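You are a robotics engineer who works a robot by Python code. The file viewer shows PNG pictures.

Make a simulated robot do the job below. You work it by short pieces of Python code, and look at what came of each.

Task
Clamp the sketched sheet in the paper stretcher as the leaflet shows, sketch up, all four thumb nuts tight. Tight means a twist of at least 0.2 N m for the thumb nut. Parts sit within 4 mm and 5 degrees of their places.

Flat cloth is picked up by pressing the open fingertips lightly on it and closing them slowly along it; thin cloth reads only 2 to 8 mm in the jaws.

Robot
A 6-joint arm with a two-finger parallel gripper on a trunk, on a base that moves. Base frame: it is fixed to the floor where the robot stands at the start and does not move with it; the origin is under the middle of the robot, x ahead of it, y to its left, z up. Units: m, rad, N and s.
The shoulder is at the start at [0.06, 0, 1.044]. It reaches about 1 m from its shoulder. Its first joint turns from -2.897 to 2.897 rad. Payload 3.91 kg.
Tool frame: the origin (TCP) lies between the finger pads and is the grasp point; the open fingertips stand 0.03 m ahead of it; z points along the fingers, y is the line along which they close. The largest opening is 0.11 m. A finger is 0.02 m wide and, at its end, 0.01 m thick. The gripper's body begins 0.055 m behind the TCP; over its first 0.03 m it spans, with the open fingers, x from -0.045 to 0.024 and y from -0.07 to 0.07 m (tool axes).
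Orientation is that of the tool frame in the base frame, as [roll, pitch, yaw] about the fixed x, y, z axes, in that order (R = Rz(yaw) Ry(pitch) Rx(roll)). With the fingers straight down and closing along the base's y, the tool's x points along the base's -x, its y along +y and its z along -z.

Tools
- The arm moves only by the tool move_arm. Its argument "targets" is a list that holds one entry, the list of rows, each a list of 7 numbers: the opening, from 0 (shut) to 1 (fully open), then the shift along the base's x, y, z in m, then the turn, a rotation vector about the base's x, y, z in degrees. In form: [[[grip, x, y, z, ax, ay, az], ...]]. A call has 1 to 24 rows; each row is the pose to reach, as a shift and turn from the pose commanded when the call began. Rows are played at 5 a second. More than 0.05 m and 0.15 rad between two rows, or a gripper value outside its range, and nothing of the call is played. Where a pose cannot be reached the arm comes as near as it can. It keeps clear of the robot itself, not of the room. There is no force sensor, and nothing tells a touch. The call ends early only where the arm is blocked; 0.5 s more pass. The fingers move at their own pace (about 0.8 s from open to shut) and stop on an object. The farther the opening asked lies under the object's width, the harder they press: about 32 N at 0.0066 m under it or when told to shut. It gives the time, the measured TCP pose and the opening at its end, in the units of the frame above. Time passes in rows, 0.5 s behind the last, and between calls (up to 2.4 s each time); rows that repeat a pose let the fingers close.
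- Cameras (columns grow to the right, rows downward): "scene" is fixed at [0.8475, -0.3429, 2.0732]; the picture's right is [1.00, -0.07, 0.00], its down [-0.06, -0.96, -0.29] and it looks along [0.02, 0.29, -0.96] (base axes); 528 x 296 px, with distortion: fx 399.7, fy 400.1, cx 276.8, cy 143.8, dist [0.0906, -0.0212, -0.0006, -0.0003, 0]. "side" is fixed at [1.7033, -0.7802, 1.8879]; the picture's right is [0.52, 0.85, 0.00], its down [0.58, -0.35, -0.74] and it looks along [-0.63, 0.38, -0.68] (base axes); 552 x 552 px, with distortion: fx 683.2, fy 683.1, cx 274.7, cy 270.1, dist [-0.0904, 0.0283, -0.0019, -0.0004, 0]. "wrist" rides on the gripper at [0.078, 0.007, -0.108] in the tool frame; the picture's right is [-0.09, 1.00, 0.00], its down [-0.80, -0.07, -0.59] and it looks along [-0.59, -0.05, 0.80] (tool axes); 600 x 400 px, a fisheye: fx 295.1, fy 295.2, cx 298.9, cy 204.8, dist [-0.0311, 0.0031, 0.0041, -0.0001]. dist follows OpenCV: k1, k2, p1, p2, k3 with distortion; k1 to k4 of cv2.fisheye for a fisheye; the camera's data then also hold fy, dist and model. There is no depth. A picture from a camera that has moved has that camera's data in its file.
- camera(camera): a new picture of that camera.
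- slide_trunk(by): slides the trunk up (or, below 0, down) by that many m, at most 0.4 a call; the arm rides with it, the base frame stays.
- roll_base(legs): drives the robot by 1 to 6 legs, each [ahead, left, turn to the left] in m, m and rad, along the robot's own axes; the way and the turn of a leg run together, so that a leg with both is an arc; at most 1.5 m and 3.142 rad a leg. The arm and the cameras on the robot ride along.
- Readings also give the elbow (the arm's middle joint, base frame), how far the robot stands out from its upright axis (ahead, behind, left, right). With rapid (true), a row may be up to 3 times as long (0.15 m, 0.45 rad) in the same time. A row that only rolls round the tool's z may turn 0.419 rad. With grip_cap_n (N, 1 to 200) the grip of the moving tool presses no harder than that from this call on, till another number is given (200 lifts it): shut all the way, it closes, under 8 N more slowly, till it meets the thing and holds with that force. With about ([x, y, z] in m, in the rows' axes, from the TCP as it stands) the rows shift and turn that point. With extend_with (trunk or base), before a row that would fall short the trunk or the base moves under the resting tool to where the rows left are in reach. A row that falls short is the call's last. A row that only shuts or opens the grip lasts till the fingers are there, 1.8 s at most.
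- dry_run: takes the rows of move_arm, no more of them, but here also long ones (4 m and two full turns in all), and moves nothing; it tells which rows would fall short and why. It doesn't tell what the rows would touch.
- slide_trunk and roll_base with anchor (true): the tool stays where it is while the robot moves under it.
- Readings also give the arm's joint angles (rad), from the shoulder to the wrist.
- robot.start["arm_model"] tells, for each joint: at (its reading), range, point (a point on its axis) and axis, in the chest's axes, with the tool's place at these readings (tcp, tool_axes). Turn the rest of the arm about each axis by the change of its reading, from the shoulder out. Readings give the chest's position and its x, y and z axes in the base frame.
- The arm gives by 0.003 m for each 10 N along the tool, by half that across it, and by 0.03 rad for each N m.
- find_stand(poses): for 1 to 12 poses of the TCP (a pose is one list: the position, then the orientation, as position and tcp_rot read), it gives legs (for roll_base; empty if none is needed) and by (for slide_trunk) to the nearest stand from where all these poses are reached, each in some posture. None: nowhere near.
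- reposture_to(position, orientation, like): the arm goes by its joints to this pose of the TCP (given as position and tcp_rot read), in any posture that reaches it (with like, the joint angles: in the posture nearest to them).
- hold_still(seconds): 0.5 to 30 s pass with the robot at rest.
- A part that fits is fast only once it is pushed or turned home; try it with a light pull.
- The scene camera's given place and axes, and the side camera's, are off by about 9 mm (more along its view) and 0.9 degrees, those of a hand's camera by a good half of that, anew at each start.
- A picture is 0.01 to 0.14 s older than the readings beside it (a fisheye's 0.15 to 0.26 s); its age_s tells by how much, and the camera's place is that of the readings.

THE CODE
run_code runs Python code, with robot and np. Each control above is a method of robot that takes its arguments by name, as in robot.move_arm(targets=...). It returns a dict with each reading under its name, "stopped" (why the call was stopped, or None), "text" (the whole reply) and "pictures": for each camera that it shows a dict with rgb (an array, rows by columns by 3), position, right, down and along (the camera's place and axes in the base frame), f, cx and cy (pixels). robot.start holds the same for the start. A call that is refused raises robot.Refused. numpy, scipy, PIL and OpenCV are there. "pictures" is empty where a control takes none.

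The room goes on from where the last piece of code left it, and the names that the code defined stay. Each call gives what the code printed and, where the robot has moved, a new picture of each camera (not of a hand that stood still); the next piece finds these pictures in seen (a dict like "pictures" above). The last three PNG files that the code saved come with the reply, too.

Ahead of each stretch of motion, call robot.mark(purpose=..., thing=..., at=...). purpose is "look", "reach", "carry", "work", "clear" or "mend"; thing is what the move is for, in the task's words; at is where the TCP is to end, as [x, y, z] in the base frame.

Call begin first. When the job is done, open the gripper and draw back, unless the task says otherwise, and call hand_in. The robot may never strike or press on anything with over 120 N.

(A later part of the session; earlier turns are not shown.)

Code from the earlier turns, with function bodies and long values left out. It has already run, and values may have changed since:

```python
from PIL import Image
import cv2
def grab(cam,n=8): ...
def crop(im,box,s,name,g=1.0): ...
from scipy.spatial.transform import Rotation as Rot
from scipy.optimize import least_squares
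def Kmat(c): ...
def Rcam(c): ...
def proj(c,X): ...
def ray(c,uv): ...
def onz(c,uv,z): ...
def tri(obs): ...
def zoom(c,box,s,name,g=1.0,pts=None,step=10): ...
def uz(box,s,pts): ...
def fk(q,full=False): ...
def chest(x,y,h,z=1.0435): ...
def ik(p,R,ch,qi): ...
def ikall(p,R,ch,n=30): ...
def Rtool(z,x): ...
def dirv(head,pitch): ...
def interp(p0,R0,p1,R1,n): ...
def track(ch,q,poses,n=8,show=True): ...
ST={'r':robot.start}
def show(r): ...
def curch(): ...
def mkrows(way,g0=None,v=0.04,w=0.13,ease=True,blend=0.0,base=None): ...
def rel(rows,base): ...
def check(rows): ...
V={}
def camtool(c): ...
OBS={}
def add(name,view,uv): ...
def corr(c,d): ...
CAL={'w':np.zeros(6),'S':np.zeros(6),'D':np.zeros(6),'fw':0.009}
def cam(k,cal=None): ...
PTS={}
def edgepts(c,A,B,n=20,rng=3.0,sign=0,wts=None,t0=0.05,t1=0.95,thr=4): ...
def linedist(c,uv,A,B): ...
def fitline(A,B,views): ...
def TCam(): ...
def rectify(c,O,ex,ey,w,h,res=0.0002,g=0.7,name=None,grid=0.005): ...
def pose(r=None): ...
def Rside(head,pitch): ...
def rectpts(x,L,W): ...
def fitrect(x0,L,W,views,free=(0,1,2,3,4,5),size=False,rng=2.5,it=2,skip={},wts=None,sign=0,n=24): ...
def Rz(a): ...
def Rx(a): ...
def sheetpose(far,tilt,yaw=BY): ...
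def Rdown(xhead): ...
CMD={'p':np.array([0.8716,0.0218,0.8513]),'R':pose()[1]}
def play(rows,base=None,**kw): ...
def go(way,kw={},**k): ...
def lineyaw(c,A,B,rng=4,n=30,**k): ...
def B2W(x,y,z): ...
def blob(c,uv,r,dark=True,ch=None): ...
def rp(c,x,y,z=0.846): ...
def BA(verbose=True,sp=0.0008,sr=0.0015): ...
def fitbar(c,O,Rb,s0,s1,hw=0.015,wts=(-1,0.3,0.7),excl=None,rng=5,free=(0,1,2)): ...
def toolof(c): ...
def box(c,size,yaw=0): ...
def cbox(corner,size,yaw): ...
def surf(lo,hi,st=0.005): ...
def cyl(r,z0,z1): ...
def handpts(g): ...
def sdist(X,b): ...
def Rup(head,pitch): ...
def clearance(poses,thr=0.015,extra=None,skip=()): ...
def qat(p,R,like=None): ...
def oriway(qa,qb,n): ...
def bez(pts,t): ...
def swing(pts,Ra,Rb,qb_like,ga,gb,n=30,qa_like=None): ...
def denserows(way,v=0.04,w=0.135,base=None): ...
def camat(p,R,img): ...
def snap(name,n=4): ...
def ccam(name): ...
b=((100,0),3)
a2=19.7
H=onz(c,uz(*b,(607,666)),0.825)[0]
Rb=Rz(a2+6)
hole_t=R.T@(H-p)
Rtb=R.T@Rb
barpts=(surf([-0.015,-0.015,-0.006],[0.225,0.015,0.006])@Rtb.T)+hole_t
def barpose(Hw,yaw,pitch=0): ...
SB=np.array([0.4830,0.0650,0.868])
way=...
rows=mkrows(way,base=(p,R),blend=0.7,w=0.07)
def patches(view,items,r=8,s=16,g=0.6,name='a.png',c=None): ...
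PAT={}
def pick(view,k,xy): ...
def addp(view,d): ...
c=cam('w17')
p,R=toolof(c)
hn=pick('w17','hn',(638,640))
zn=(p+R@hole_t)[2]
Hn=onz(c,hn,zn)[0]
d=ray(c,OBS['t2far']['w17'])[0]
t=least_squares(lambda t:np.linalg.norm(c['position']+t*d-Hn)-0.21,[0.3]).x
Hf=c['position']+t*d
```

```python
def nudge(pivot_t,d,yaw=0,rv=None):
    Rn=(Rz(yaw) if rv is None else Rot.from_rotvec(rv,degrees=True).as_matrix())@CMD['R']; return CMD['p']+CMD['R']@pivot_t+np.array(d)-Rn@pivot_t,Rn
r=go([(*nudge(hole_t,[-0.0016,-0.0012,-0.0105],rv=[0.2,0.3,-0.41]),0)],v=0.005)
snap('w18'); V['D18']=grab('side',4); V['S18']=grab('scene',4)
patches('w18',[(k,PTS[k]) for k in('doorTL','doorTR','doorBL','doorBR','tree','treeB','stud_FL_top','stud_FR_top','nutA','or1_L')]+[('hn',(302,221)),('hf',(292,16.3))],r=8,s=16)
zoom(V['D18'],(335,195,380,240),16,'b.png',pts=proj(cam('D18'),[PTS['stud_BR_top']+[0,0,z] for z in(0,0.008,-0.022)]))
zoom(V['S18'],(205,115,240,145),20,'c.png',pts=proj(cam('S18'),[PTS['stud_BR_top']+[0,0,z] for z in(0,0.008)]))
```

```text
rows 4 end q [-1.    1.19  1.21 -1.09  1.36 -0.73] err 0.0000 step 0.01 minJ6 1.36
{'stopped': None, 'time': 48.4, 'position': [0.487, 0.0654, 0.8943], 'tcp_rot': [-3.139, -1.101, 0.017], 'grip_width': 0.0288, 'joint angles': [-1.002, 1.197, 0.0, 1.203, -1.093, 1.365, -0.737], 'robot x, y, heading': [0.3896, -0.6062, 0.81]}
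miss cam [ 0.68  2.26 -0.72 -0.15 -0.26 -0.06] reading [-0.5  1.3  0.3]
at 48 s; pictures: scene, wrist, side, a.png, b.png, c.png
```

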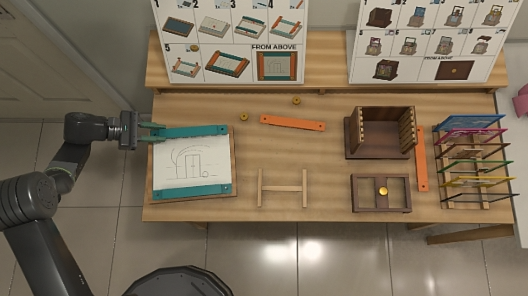

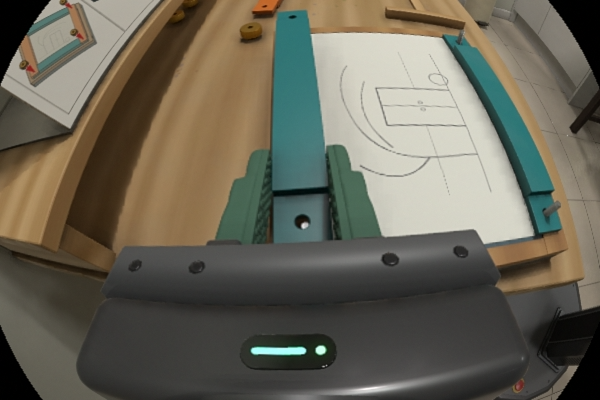

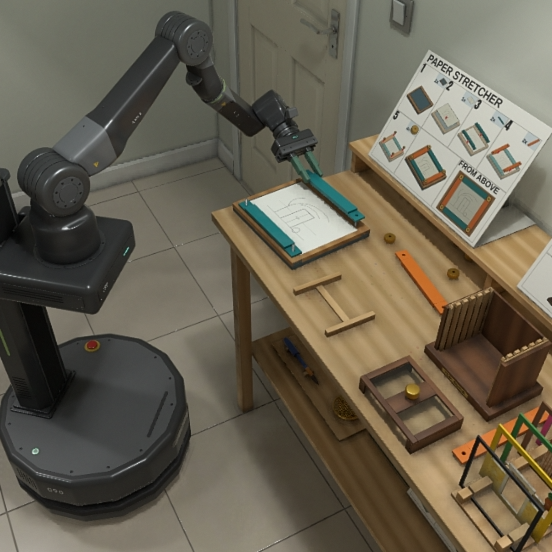

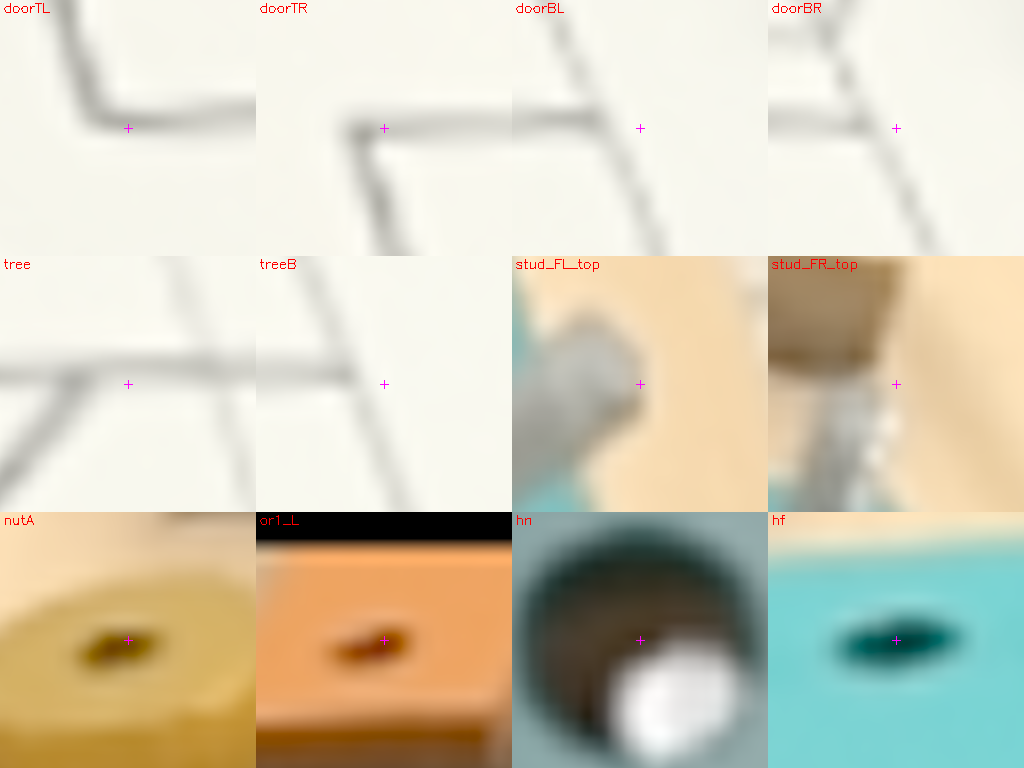

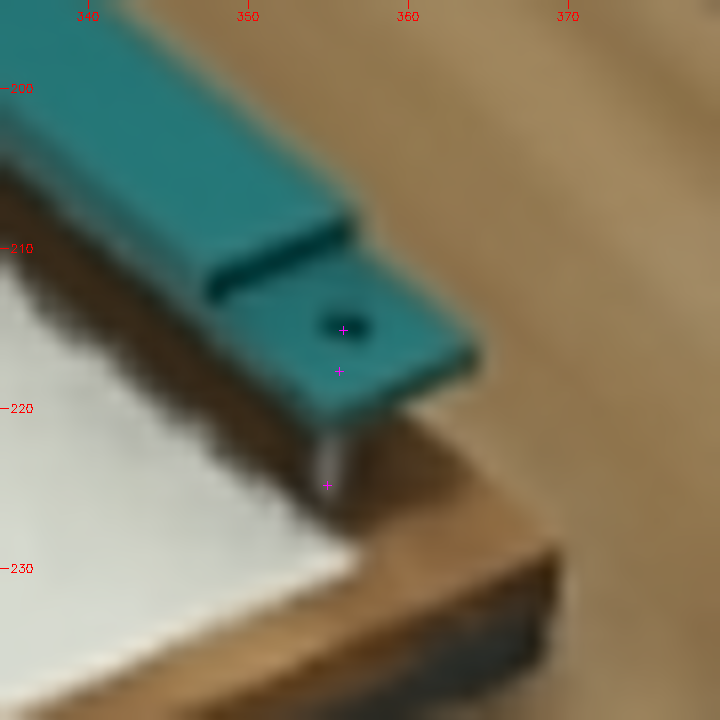

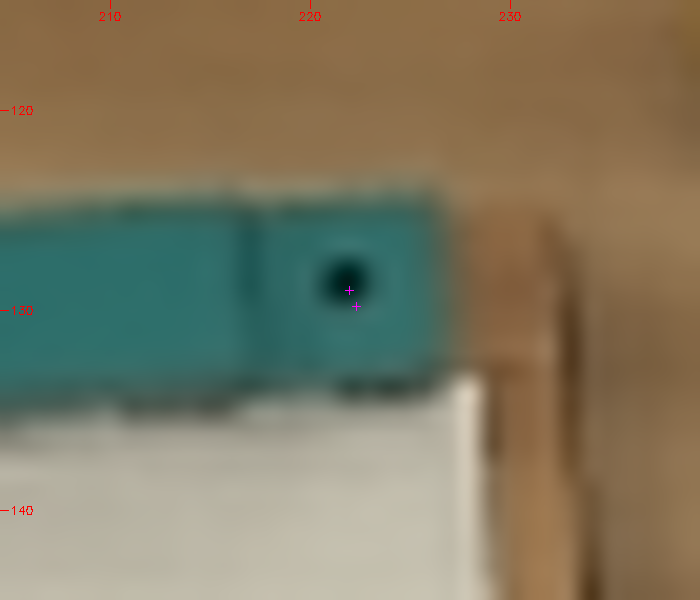

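```python
addp('w18',{'doorTL':(96,121),'doorTR':(354,128),'doorBL':(599,118),'doorBR':(872,125),'tree':(88,370),'treeB':(352,374),'stud_FL_top':(604,368),'stud_FR_top':(858,395),'nutA':(119,648),'or1_L':(372,648)})
def resect(view,keys=None):
    keys=keys or [k for k in OBS if view in OBS[k] and k in PTS]
    X=np.array([PTS[k] for k in keys]);U=np.array([OBS[k][view] for k in keys]); c0=corr(V[view],CAL['w'])
    s=least_squares(lambda d:np.r_[((proj(corr(c0,d),X)-U)/0.3).ravel(),d/np.r_[[0.001]*3,[0.0015]*3]],np.zeros(6),loss='soft_l1',x_scale=1e-3)
    CAL[view]=s.x; print('resect',np.round(s.x*1e3,1),'rms',np.round(np.sqrt(((proj(cam(view),X)-U)**2).mean()),2)); return cam(view)
c=resect('w18'); p,R=toolof(c); zn=(p+R@hole_t)[2]; Hn=onz(c,pick('w18','hn',(638,640)),zn)[0]
d=ray(c,pick('w18','hf',(898,641)))[0]; t=least_squares(lambda t:np.linalg.norm(c['position']+t*d-Hn)-0.21,[0.3]).x; Hf=c['position']+t*d
BCs=np.array([0.5893,-0.0243,0.868]); BYs=1.72
STUD={k:BCs+Rz(BYs)@[sx*0.105,sy*0.092,0] for k,(sx,sy) in {'FL':(-1,-1),'FR':(1,-1),'BL':(-1,1),'BR':(1,1)}.items()}
print(np.round((Hn-STUD['BL'])*1e3,1),np.round((Hf-STUD['BR'])*1e3,1)); print('stud seen',onz(c,pick('w18','hn',(675,700)),0.868)-Hn)
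```

```text
resect [ 1.   0.9 -1.6 -0.9 -0.6 -0.1] rms 0.26
[-0.3  0.5  7.8] [-0.3  0.2  9. ]
stud seen [[ 0.00103522 -0.00078894 -0.00779687]]
at 48 s; pictures: none, as the robot has not moved
```

```python
p1,R1=nudge(hole_t,[0.0005,-0.0005,-0.007],rv=[0,0.15,0])
r=go([(p1,R1,0,0.004),(p1+[0,0,-0.0175],R1,0,0.007)])
snap('w19'); V['D19']=grab('side',4)
zoom(V['w19'],(200,0,400,260),3,'a.png',0.7)
zoom(V['D19'],(220,140,400,280),6,'b.png')
```

```text
rows 6 end q [-1.    1.23  1.2  -1.1   1.34 -0.7 ] err 0.0000 step 0.01 minJ6 1.34
{'stopped': None, 'time': 50.1, 'position': [0.4876, 0.0639, 0.8691], 'tcp_rot': [-3.139, -1.093, 0.018], 'grip_width': 0.0288, 'joint angles': [-1.0, 1.237, 0.0, 1.194, -1.094, 1.346, -0.709], 'robot x, y, heading': [0.3896, -0.6061, 0.81]}
miss cam [-0.15  1.33 -0.26 -0.22 -0.18 -0.05] reading [-0.4  0.3 -0.4]
at 50 s; pictures: scene, wrist, side, a.png, b.png
```

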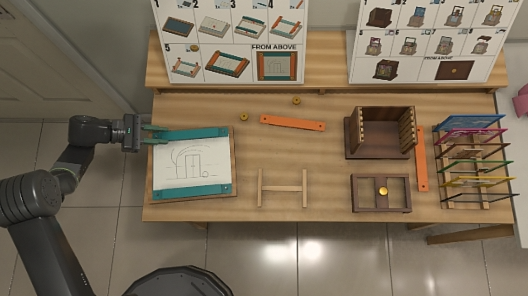

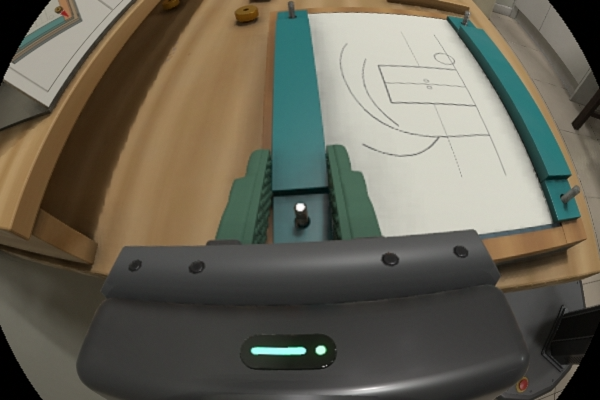

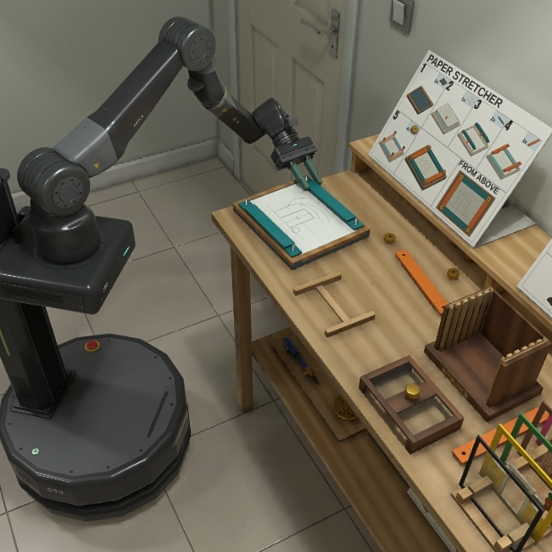

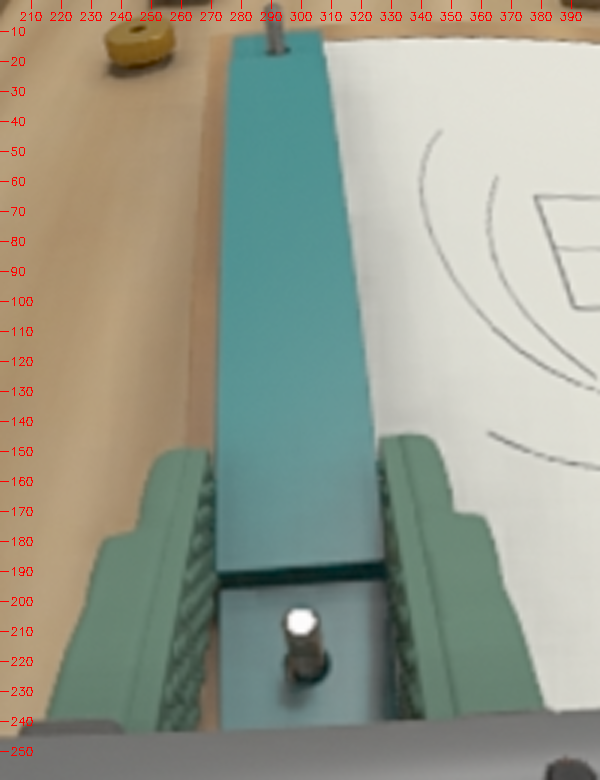

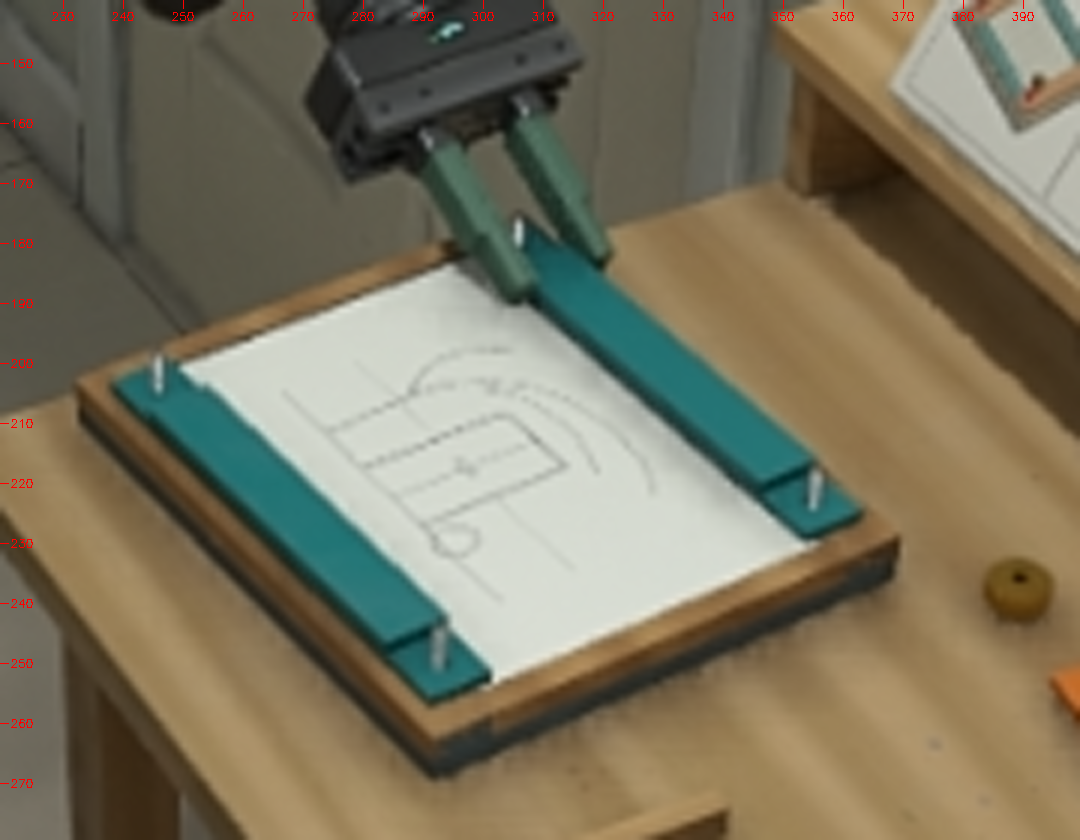

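```python
zoom(V['S0'],(385,100,485,225),9,'a.png',0.8)
zoom(V['D0'],(420,370,552,552),6,'b.png',0.8)
rectify(cam('S0'),[0,0,0.825],[1,0,0],[0,1,0],(1.2,1.45),(-0.27,0.1),res=0.0004,g=0.8,name='c.png',grid=0.01);
```

```text
at 50 s; pictures: a.png, b.png, c.png
```

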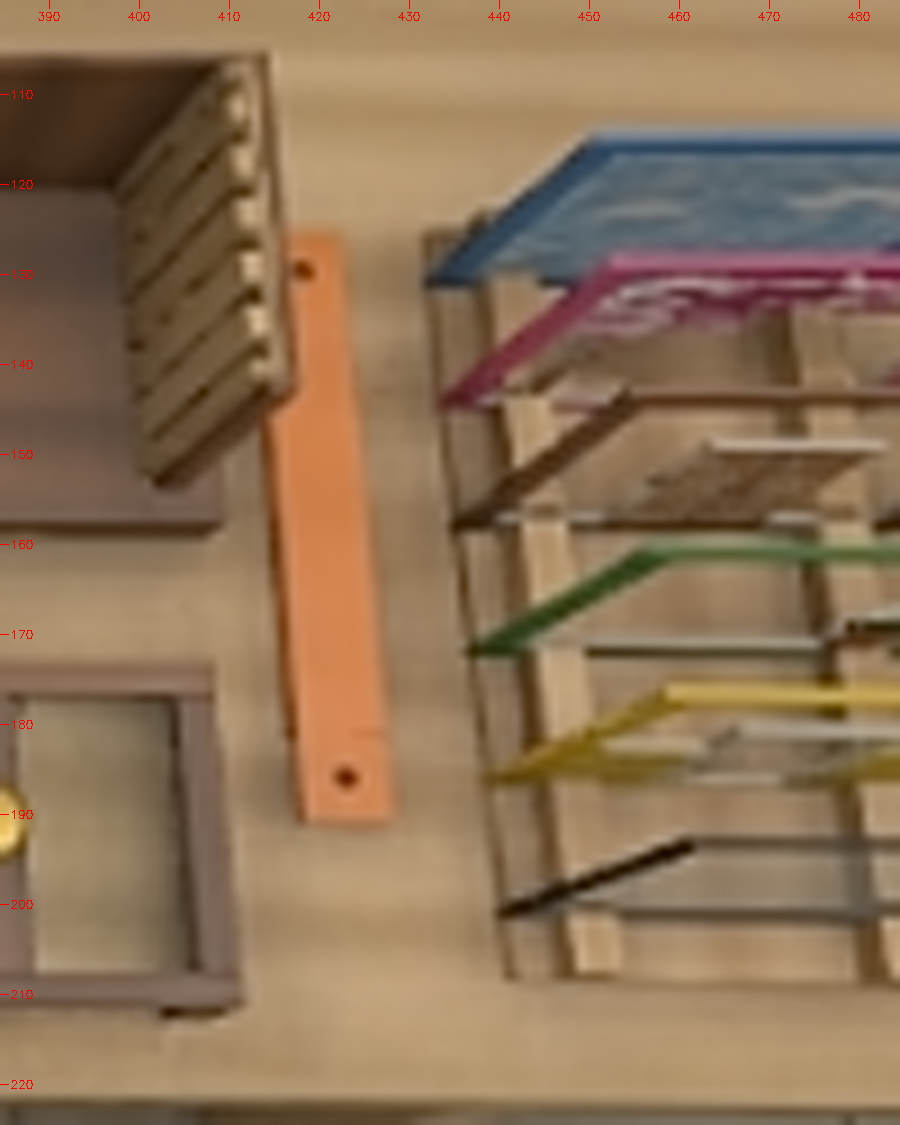

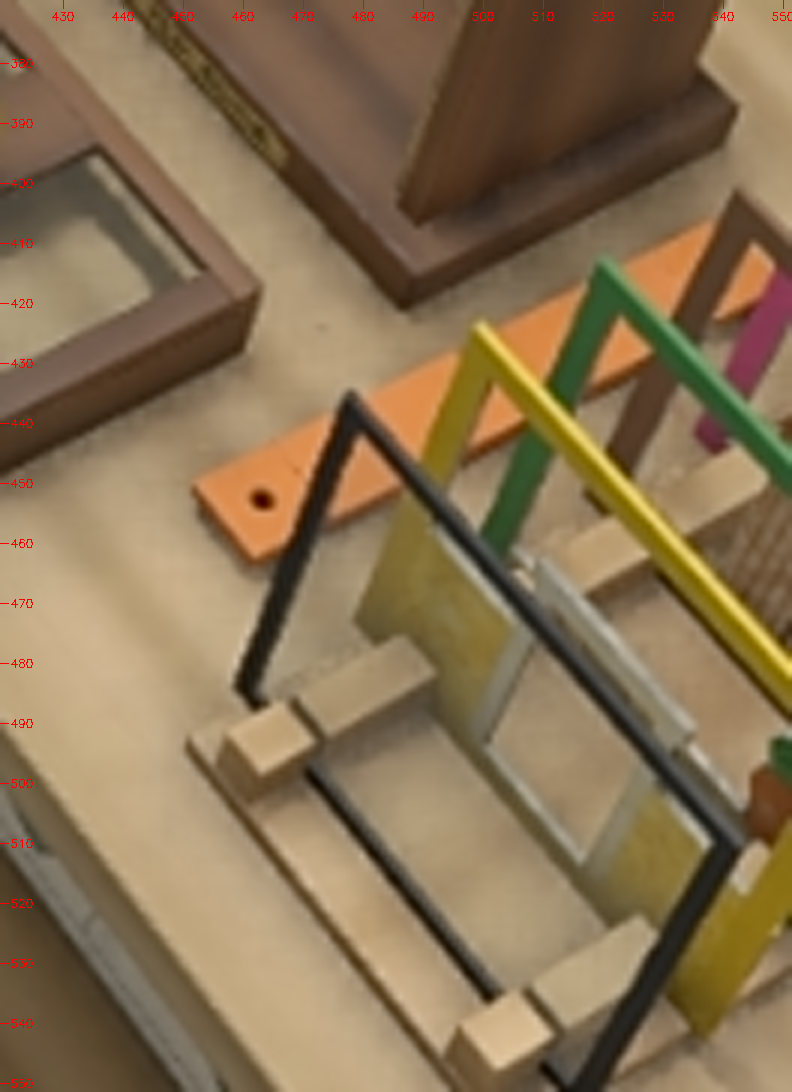

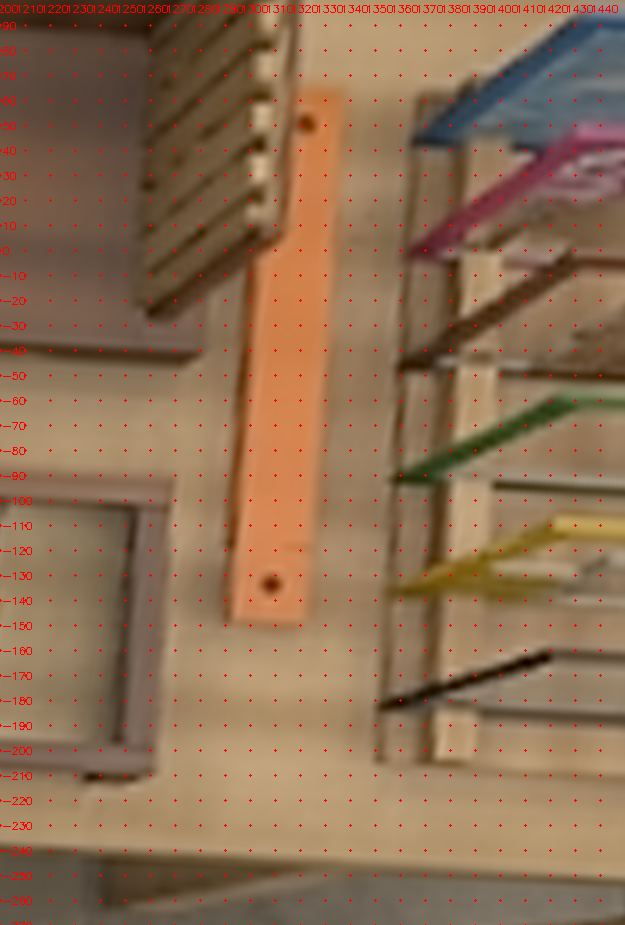

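```python
sa=((385,100),9); sb2=((420,370),6)
for k,(a,b_) in {'o2_F':((346,777),(263,499)),'black_top':((692,840),(351,392)),'black_bot':((501,913),(238,690)),'yel_top':((668,686),(480,323)),'green_top':((645,549),(604,258)),'brown_top':((625,391),(738,189)),'rack_FL':((505,978),(188,741)),'lid_BR':((214,667),(261,288)),'boxbase_FR':((222,521),(411,279))}.items():
    X,e=tri([(cam('S0'),uz(*sa,a)),(cam('D0'),uz(*sb2,b_))]); print(k,np.round(X,4),e); PTS[k]=X
print(onz(cam('S0'),uz(*sa,[(346,777),(303,270)]),0.831))
print('box wall FR top',tri([(cam('S0'),uz(*sa,(294,392))),(cam('D0'),np.array([504.5,363.5]))]))
print('lid FR',tri([(cam('S0'),uz(*sa,(243,1000))),(cam('D0'),np.array([413,442]))]),'knob',tri([(cam('S0'),np.array([383,190.7])),(cam('D0'),np.array([412.2,390]))]))
print('lid FL',tri([(cam('S0'),np.array([352.5,211])),(cam('D0'),np.array([360,377]))]))
```

```text
o2_F [ 1.3064 -0.1347  0.8297] [array([-0.1,  0.1]), array([ 0.3, -0.1])]
black_top [ 1.3493 -0.1829  0.9785] [array([-0. ,  0.1]), array([ 0.1, -0. ])]
black_bot [ 1.3506 -0.1837  0.8283] [array([-0.1,  0.3]), array([ 0.5, -0.1])]
yel_top [ 1.3514 -0.1363  0.9772] [array([-0.1,  0.2]), array([ 0.5, -0.1])]
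green_top [ 1.3535 -0.0923  0.9764] [array([ 0.1, -0.1]), array([-0.2,  0. ])]
brown_top [ 1.3568 -0.0417  0.9755] [array([-0.,  0.]), array([ 0., -0.])]
rack_FL [ 1.3521 -0.2037  0.8198] [array([ 0. , -0.1]), array([-0.1,  0. ])]
lid_BR [ 1.2591 -0.0991  0.8548] [array([-0.1,  0.1]), array([ 0.3, -0.1])]
boxbase_FR [ 1.2748 -0.0448  0.8381] [array([-0.2,  0.3]), array([ 0.6, -0.1])]
[[ 1.30619792 -0.13454365  0.831     ]
 [ 1.32020079  0.04882217  0.831     ]]
box wall FR top (array([ 1.25946663, -0.03313846,  0.96784044]), [array([ 0.2, -0.4]), array([-0.7,  0.2])])
lid FR (array([ 1.2511847 , -0.21156771,  0.8548897 ]), [array([-0.1,  0.2]), array([ 0.4, -0.1])]) knob (array([ 1.17007418, -0.15063618,  0.87404447]), [array([-0.1,  0.1]), array([ 0.2, -0. ])])
lid FL (array([ 1.07829113, -0.20220688,  0.84794866]), [array([ 0.1, -0.2]), array([-0.4,  0.1])])
at 50 s; pictures: none, as the robot has not moved
```

```python
o1L,o1R=PTS['or1_L'],PTS['or1_R']; ao1=np.degrees(np.arctan2(*(o1R-o1L)[1::-1])); print(ao1)
Go1=o1R-dirv(ao1,0)*0.069; Go1[2]=0.8515
SH=np.array([0.43,0.045,0]); UP=Go1-SH+[0,0,0.105]
p,R=CMD['p'],CMD['R']; ST['g']=0.37
rel0=[(p,R,0.37),(p+[-0.002,0,0.012],R,0.37)]
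way=swing([p+[-0.002,0,0.012],p+[-0.005,0,0.06],UP+[-0.01,0,0],UP],R,Rdown(ao1),[-1,1,0,1,0,1.1,-1.4],0.37,0.45,n=12)
rows=rel0+denserows(way,base=rel0[-1][:2]); print(clearance(rows,0.02)); check(rows)
robot.mark(purpose='clear',thing='second teal bar',at=[float(x) for x in UP])
r=play(rows)
snap('w20')
robot.mark(purpose='reach',thing='orange bar',at=[float(x) for x in Go1])
ch0=curch(); h=ST['r']['robot x, y, heading'][2]; leg=Rz(-np.degrees(h))@SH
r=robot.roll_base(legs=[[float(leg[0]),float(leg[1]),0.0]]); ST['r']=r; print(r['text'])
ch1=curch(); Rm=ch1[1]@ch0[1].T
pe=ch1[0]+Rm@(CMD['p']-ch0[0]); print(pe,pose()[0],r['position'])
```

```text
-10.905584577410787
{('fing', 'board'): 1.7, ('fing', 'studBL'): 15.5}
rows 12 end q [-0.73  0.88  1.11  0.    1.15 -1.41] err 0.0000 step 0.14 minJ6 1.15
{'stopped': None, 'time': 53.2, 'position': [0.5073, 0.0487, 0.9558], 'tcp_rot': [3.133, 0.003, -0.184], 'grip_width': 0.0487, 'joint angles': [-0.735, 0.89, 0.0, 1.098, 0.003, 1.159, -1.412], 'robot x, y, heading': [0.3896, -0.6061, 0.81]}
miss cam [-0.7   1.62 -0.64 -0.43  0.17  0.4 ] reading [-0.4  0.1 -0.7]
time: 55.9
position: [0.9295, 0.0983, 0.9558]
tcp_rot: [3.132, 0.0, -0.177]
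grip_width: 0.0487
joint angles: [-0.737, 0.89, 0.0, 1.1, 0.002, 1.161, -1.41]
elbow: [0.8599, -0.209, 1.3527]
trunk travel left (down, up): [-0.459, 0.081]
robot x, y, heading: [0.8172, -0.5561, 0.817]
stands out: [0.617, 0.28, 0.468, 0.28]
chest position: [0.8147, -0.5547, 1.0438]
chest axes: [[0.6824, 0.731, -0.0009], [-0.731, 0.6824, -0.0017], [-0.0006, 0.0018, 1.0]]
[0.92994751 0.09757559 0.95606483] [0.92837256 0.09896848 0.95690206] [0.9295, 0.0983, 0.9558]
at 56 s; pictures: scene, wrist, side
```

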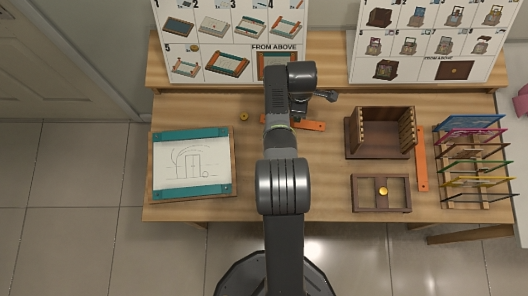

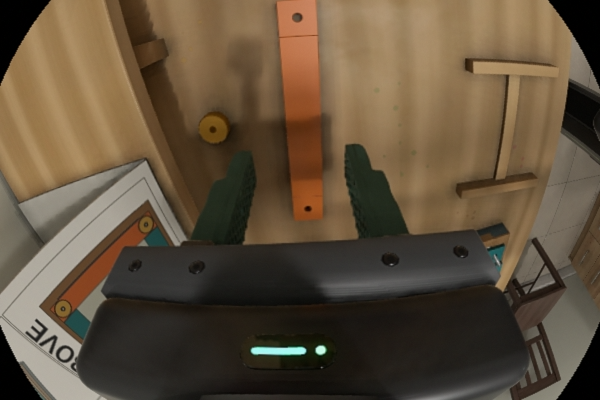

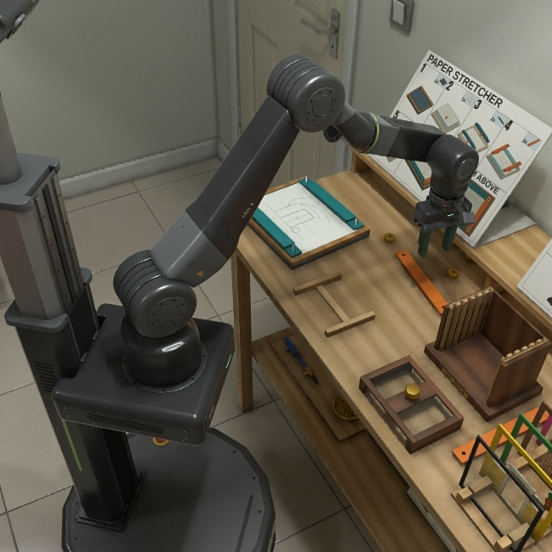

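```python
CMD['p']=(pe+pose()[0]+np.array(r['position']))/3; CMD['R']=pose()[1]
snap('w21'); c=ccam('w21')
hR=onz(c,blob(V['w21'],(297.5,17.5),7.5,ch=(1,0,-1)),0.831)[0]; hL=onz(c,blob(V['w21'],(308,209),5.5,ch=(1,0,0)),0.831)[0]
print(hR,hL,np.linalg.norm(hR-hL),o1R,o1L); ao1=np.degrees(np.arctan2(*(hR-hL)[1::-1])); print(ao1)
print('nutB',onz(c,blob(V['w21'],(212.5,130),5),0.834),PTS['nutB'])
zoom(V['w21'],(180,0,400,240),4,'a.png',0.8)
assert np.linalg.norm(hR-o1R)<0.005
Go1=hR-dirv(ao1,0)*0.069; Go1[2]=0.8518; Rg=Rdown(ao1)
rows=mkrows([(Go1+[0,0,0.02],Rg,0.42,0.03),(Go1,Rg,0.40,0.012)],base=(CMD['p'],CMD['R']))
rows+=[(Go1,Rg,0.40),(Go1,Rg,0.0),(Go1,Rg,0.0)]
print(clearance(rows)); check(rows); r=play(rows)
snap('w22'); tc=TCam(); tc['frgb']=V['w22']['frgb']
rectify(tc,[0,0,0.0205],[-1,0,0],[0,1,0],(-0.1,0.06),(-0.04,0.04),res=0.00015,g=0.7,name='b.png',grid=0.005);
```

```text
[1.00401865 0.08008651 0.831     ] [0.82464367 0.11536729 0.831     ] 0.18281169741404016 [1.00547015 0.08054738 0.83022031] [0.82536357 0.11524865 0.8310628 ]
-11.127311523968388
nutB [[0.9321822  0.17456552 0.834     ]] [0.93408535 0.17537939 0.83386658]
{('fing', 'desk'): 2.8}
rows 9 end q [-0.72  1.03  1.17  0.    0.95 -1.41] err 0.0000 step 0.06 minJ6 0.95
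{'stopped': None, 'time': 58.3, 'position': [0.9362, 0.0934, 0.8517], 'tcp_rot': [3.14, 0.002, -0.194], 'grip_width': 0.0287, 'joint angles': [-0.723, 1.031, 0.0, 1.162, 0.002, 0.948, -1.408], 'robot x, y, heading': [0.8172, -0.5561, 0.817]}
miss cam [ 0.52  1.37  0.74 -0.04  0.04  0.15] reading [-0.1 -0.  -0.1]
at 58 s; pictures: scene, wrist, side, a.png, b.png
```

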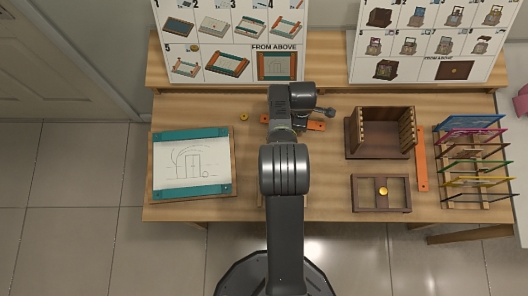

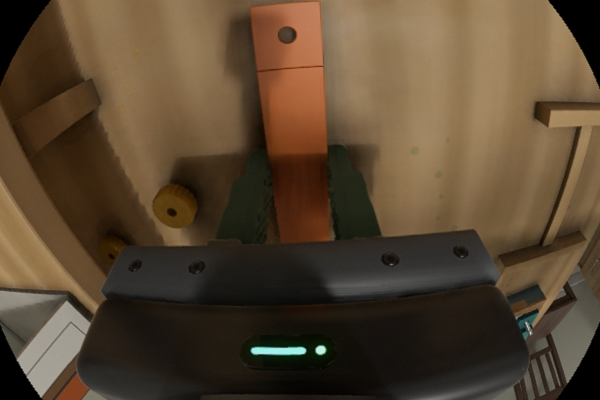

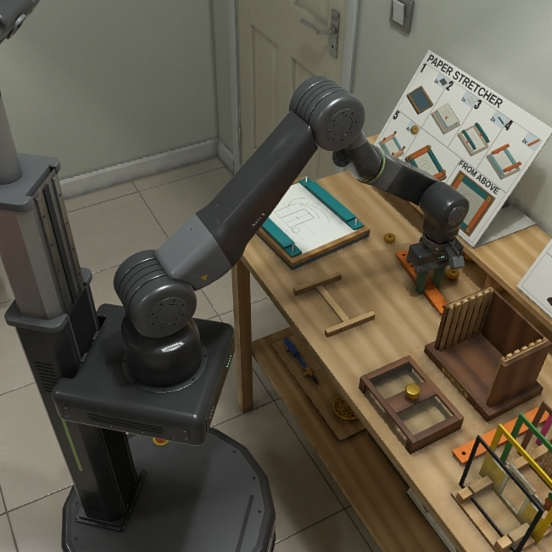

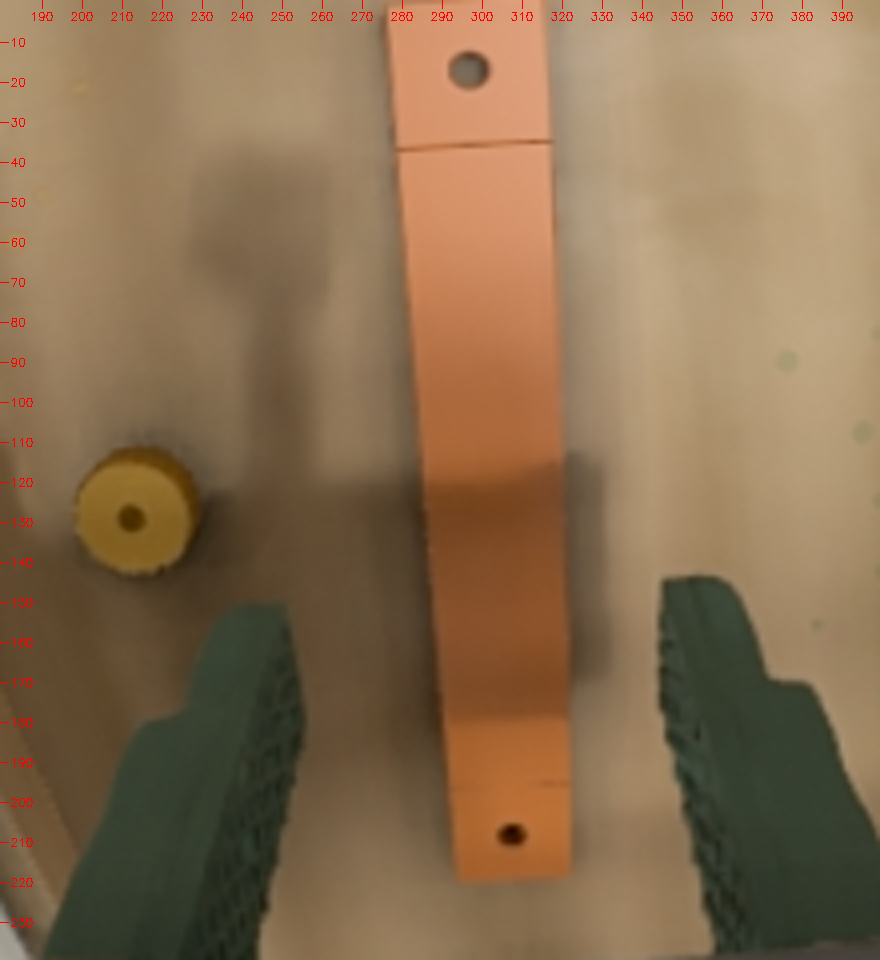

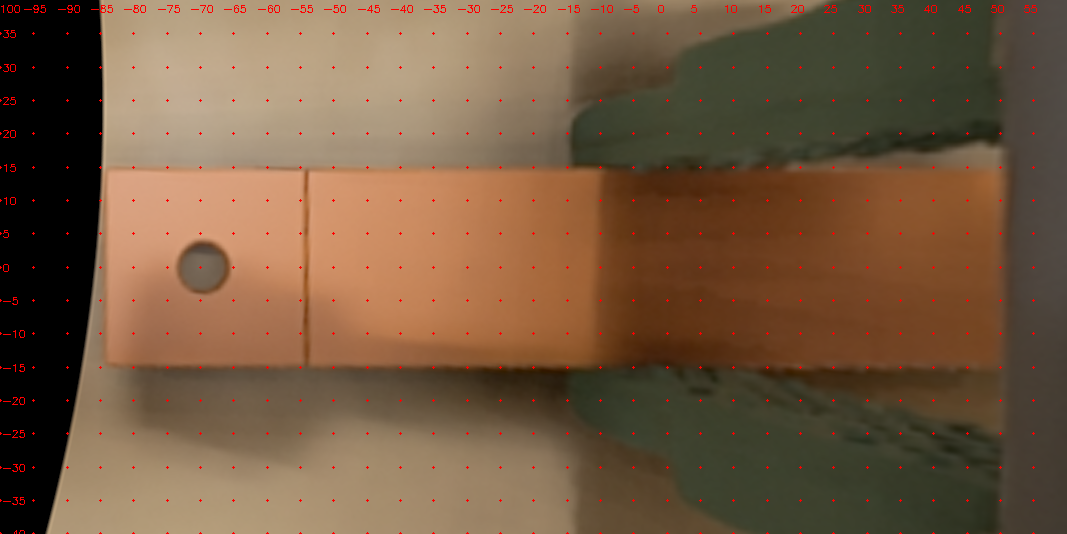

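```python
hole_t=np.array([0.0695,0.0,0.0205])
f=fitbar(camat(np.zeros(3),np.eye(3),V['w22']),np.array([0,0,0.0205]),np.diag([-1,1,-1.]),-0.08,0.045,wts=(1,-0.6,-0.4),excl=(-0.016,0.016)); print(f[0]*1e3,np.degrees(f[1]))
obar=surf([-0.1295,-0.015,0.0205],[0.0845,0.015,0.0325])
Rp=Rdown(BYs-90-np.degrees(f[1])); Pp=STUD['FL']-Rp@hole_t; Pp[2]=0.899
p,R=CMD['p'],CMD['R']
way=[(p+[0,-0.002,0.035],R,0,0.02),(p+[-0.06,-0.05,0.072],Rdown(ao1-14),0),([0.60,-0.04,0.93],Rdown(-78),0),(Pp+[0.008,0,0.018],Rp,0,0.03),(Pp,Rp,0,0.012)]
rows=mkrows(way,base=(p,R),blend=0.8); print(clearance(rows,0.02,extra=obar)); check(rows)
robot.mark(purpose='carry',thing='orange bar',at=[float(Pp[0]),float(Pp[1]),0.878])
r=play(rows)
snap('w23'); V['D23']=grab('side',4); V['S23']=grab('scene',4)
def holeview(v,x,zs,y=0,name='a.png',h=0.011):
    tc=TCam(); tc['frgb']=V[v]['frgb']
    Image.fromarray(np.hstack([rectify(tc,[0,0,z],[-1,0,0],[0,1,0],(-x-h,-x+h),(y-h,y+h),res=h/275,g=0.5,grid=0.002) for z in zs])).save(name)
holeview('w23',0.07,(0.031,0.0205))
patches('w23',[(k,PTS[k]) for k in('doorTL','doorTR','doorBL','doorBR','tree','treeB','stud_FR_top','stud_BR_top')],name='b.png')
```

```text
edge off -14.96 yaw -0.01 n 38 sd 0.04
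  edge off 14.83 yaw 0.01 n 38 sd 0.06
-0.06602079968104704 0.001986842195388323
{('fing', 'desk'): 12.4, ('part', 'desk'): 9.9, ('part', 'studBL'): -1.7, ('part', 'studFL'): -1.6}
rows 18 end q [-1.54  0.92  1.23 -0.    0.99  0.76] err 0.0000 step 0.20 minJ6 0.93
{'stopped': None, 'time': 62.9, 'position': [0.4834, -0.0502, 0.8985], 'tcp_rot': [3.14, 0.001, -1.541], 'grip_width': 0.0287, 'joint angles': [-1.536, 0.923, 0.0, 1.225, 0.002, 0.99, 0.754], 'robot x, y, heading': [0.8172, -0.5561, 0.817]}
miss cam [-0.39 -0.61 -0.6  -0.07  0.02  0.01] reading [-1.6 -0.3 -0.5]
at 63 s; pictures: scene, wrist, side, a.png, b.png
```

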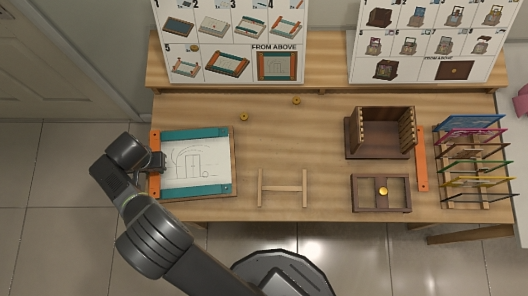

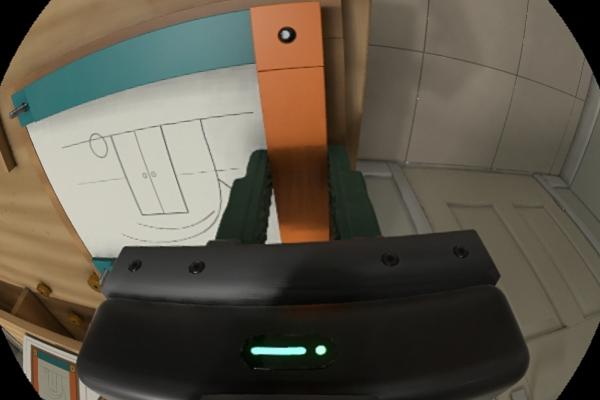

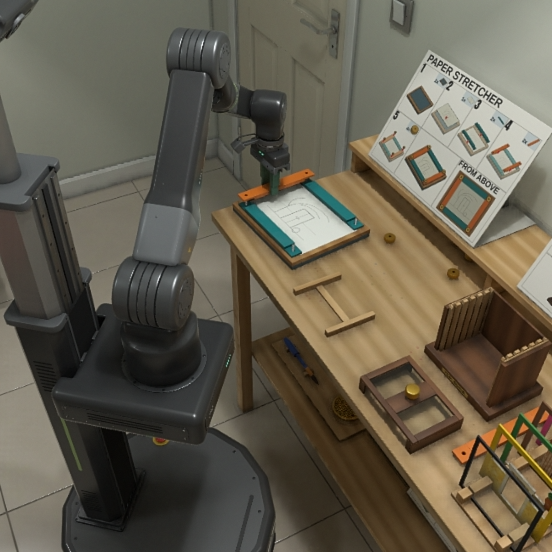

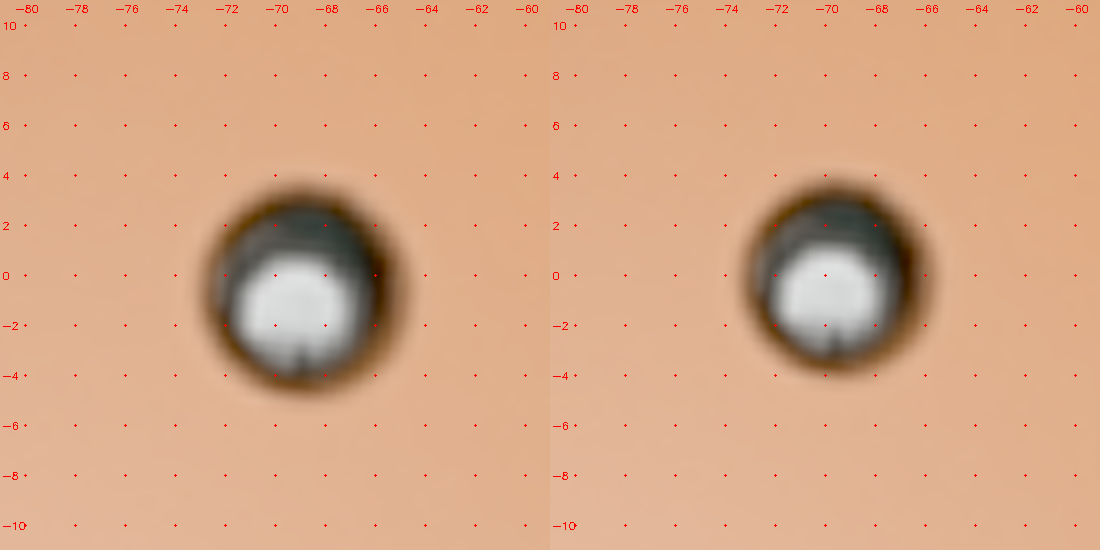

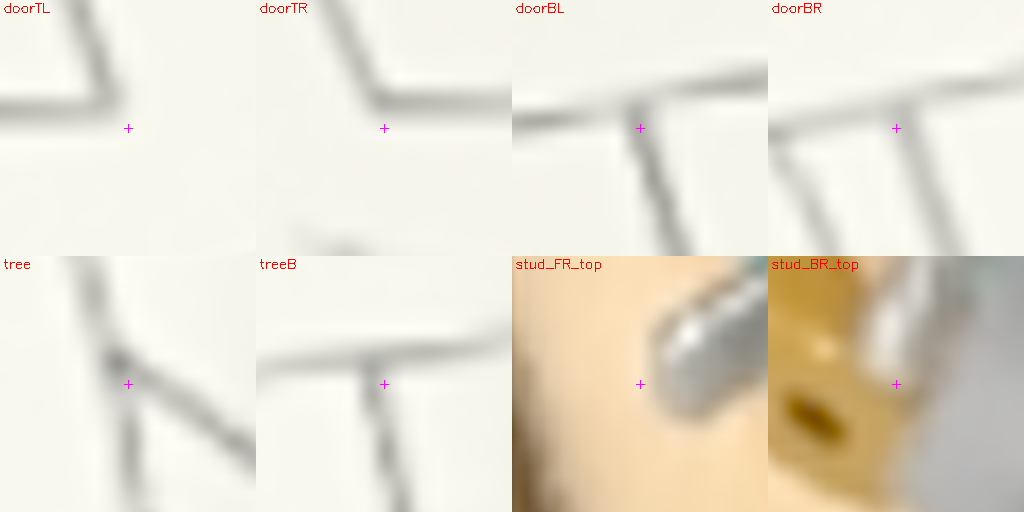

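```python
addp('w23',{'doorTL':(113,108),'doorTR':(378,101),'doorBL':(634,102),'doorBR':(897,102),'tree':(113,356),'treeB':(370,360),'stud_FR_top':(680,372)})
add('stud_FL_top','w23',proj(camat(np.zeros(3),np.eye(3),V['w23']),[0.0692,-0.0014,0.031])[0])
c=resect('w23'); p,R=toolof(c)
Hn=p+R@hole_t; Hf=p+R@(hole_t-[0.184,0,0]); print(np.round((Hn-STUD['FL'])*1e3,1),np.round((Hf-STUD['BL'])*1e3,1))
print('teal inner edge',lineyaw(c,STUD['FL']+Rz(BYs)@[0.02,0.015,-0.011],STUD['FL']+Rz(BYs)@[0.185,0.015,-0.011],wts=(1,0,0)))
print('teal outer edge',lineyaw(c,STUD['FL']+Rz(BYs)@[0.02,-0.015,-0.011],STUD['FL']+Rz(BYs)@[0.185,-0.015,-0.011],wts=(1,0,-0.5)))
print('bar yaw',np.degrees(np.arctan2(R[1,0],R[0,0]))+90)
zoom(V['D23'],(225,155,335,215),10,'b.png',pts=proj(cam('D23'),[STUD['BL']+[0,0,z] for z in(0,0.0105)]))
```

```text
resect [ 1.2  1.5 -0.7 -0.5  1.8 -0.5] rms 0.51
[-1.4  0.1 11.4] [-1.2  0.1 11.1]
teal inner edge {'yaw': 1.74, 'offA': np.float64(0.16), 'offB': np.float64(0.21), 'n': 30, 'sd': 0.06}
teal outer edge {'yaw': 1.92, 'offA': np.float64(-0.22), 'offB': np.float64(0.35), 'n': 30, 'sd': 0.03}
bar yaw 1.6384400767561687
at 63 s; pictures: b.png
```

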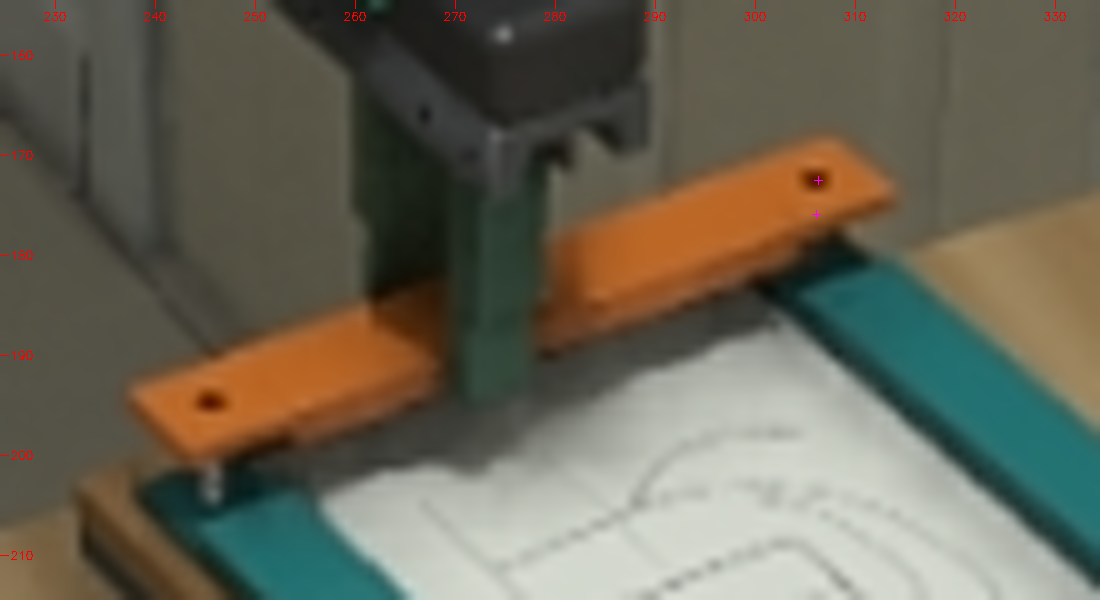

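```python
p1,R1=nudge(hole_t,[0.0011,0,-0.003],0.05)
r=go([(p1,R1,0,0.002),(p1+[0,0,-0.007],R1,0,0.004),(p1+[0,0,-0.0192],R1,0,0.006)])
snap('w24'); V['D24']=grab('side',4)
zoom(V['w24'],(150,0,400,250),4,'a.png',0.7)
zoom(V['D24'],(225,155,335,225),10,'b.png',pts=proj(cam('D24'),[STUD['BL']+[0,0,z] for z in(0,-0.011)]))
```

```text
rows 7 end q [-1.53  0.95  1.24  0.    0.94  0.75] err 0.0000 step 0.01 minJ6 0.94
{'stopped': None, 'time': 64.6, 'position': [0.4852, -0.0513, 0.8808], 'tcp_rot': [3.139, 0.007, -1.539], 'grip_width': 0.0287, 'joint angles': [-1.536, 0.949, 0.0, 1.243, -0.002, 0.941, 0.756], 'robot x, y, heading': [0.8172, -0.5561, 0.817]}
miss cam [ 0.55 -0.22  3.77  0.5   0.15  0.09] reading [-0.9 -1.4  4. ]
at 65 s; pictures: scene, wrist, side, a.png, b.png
```

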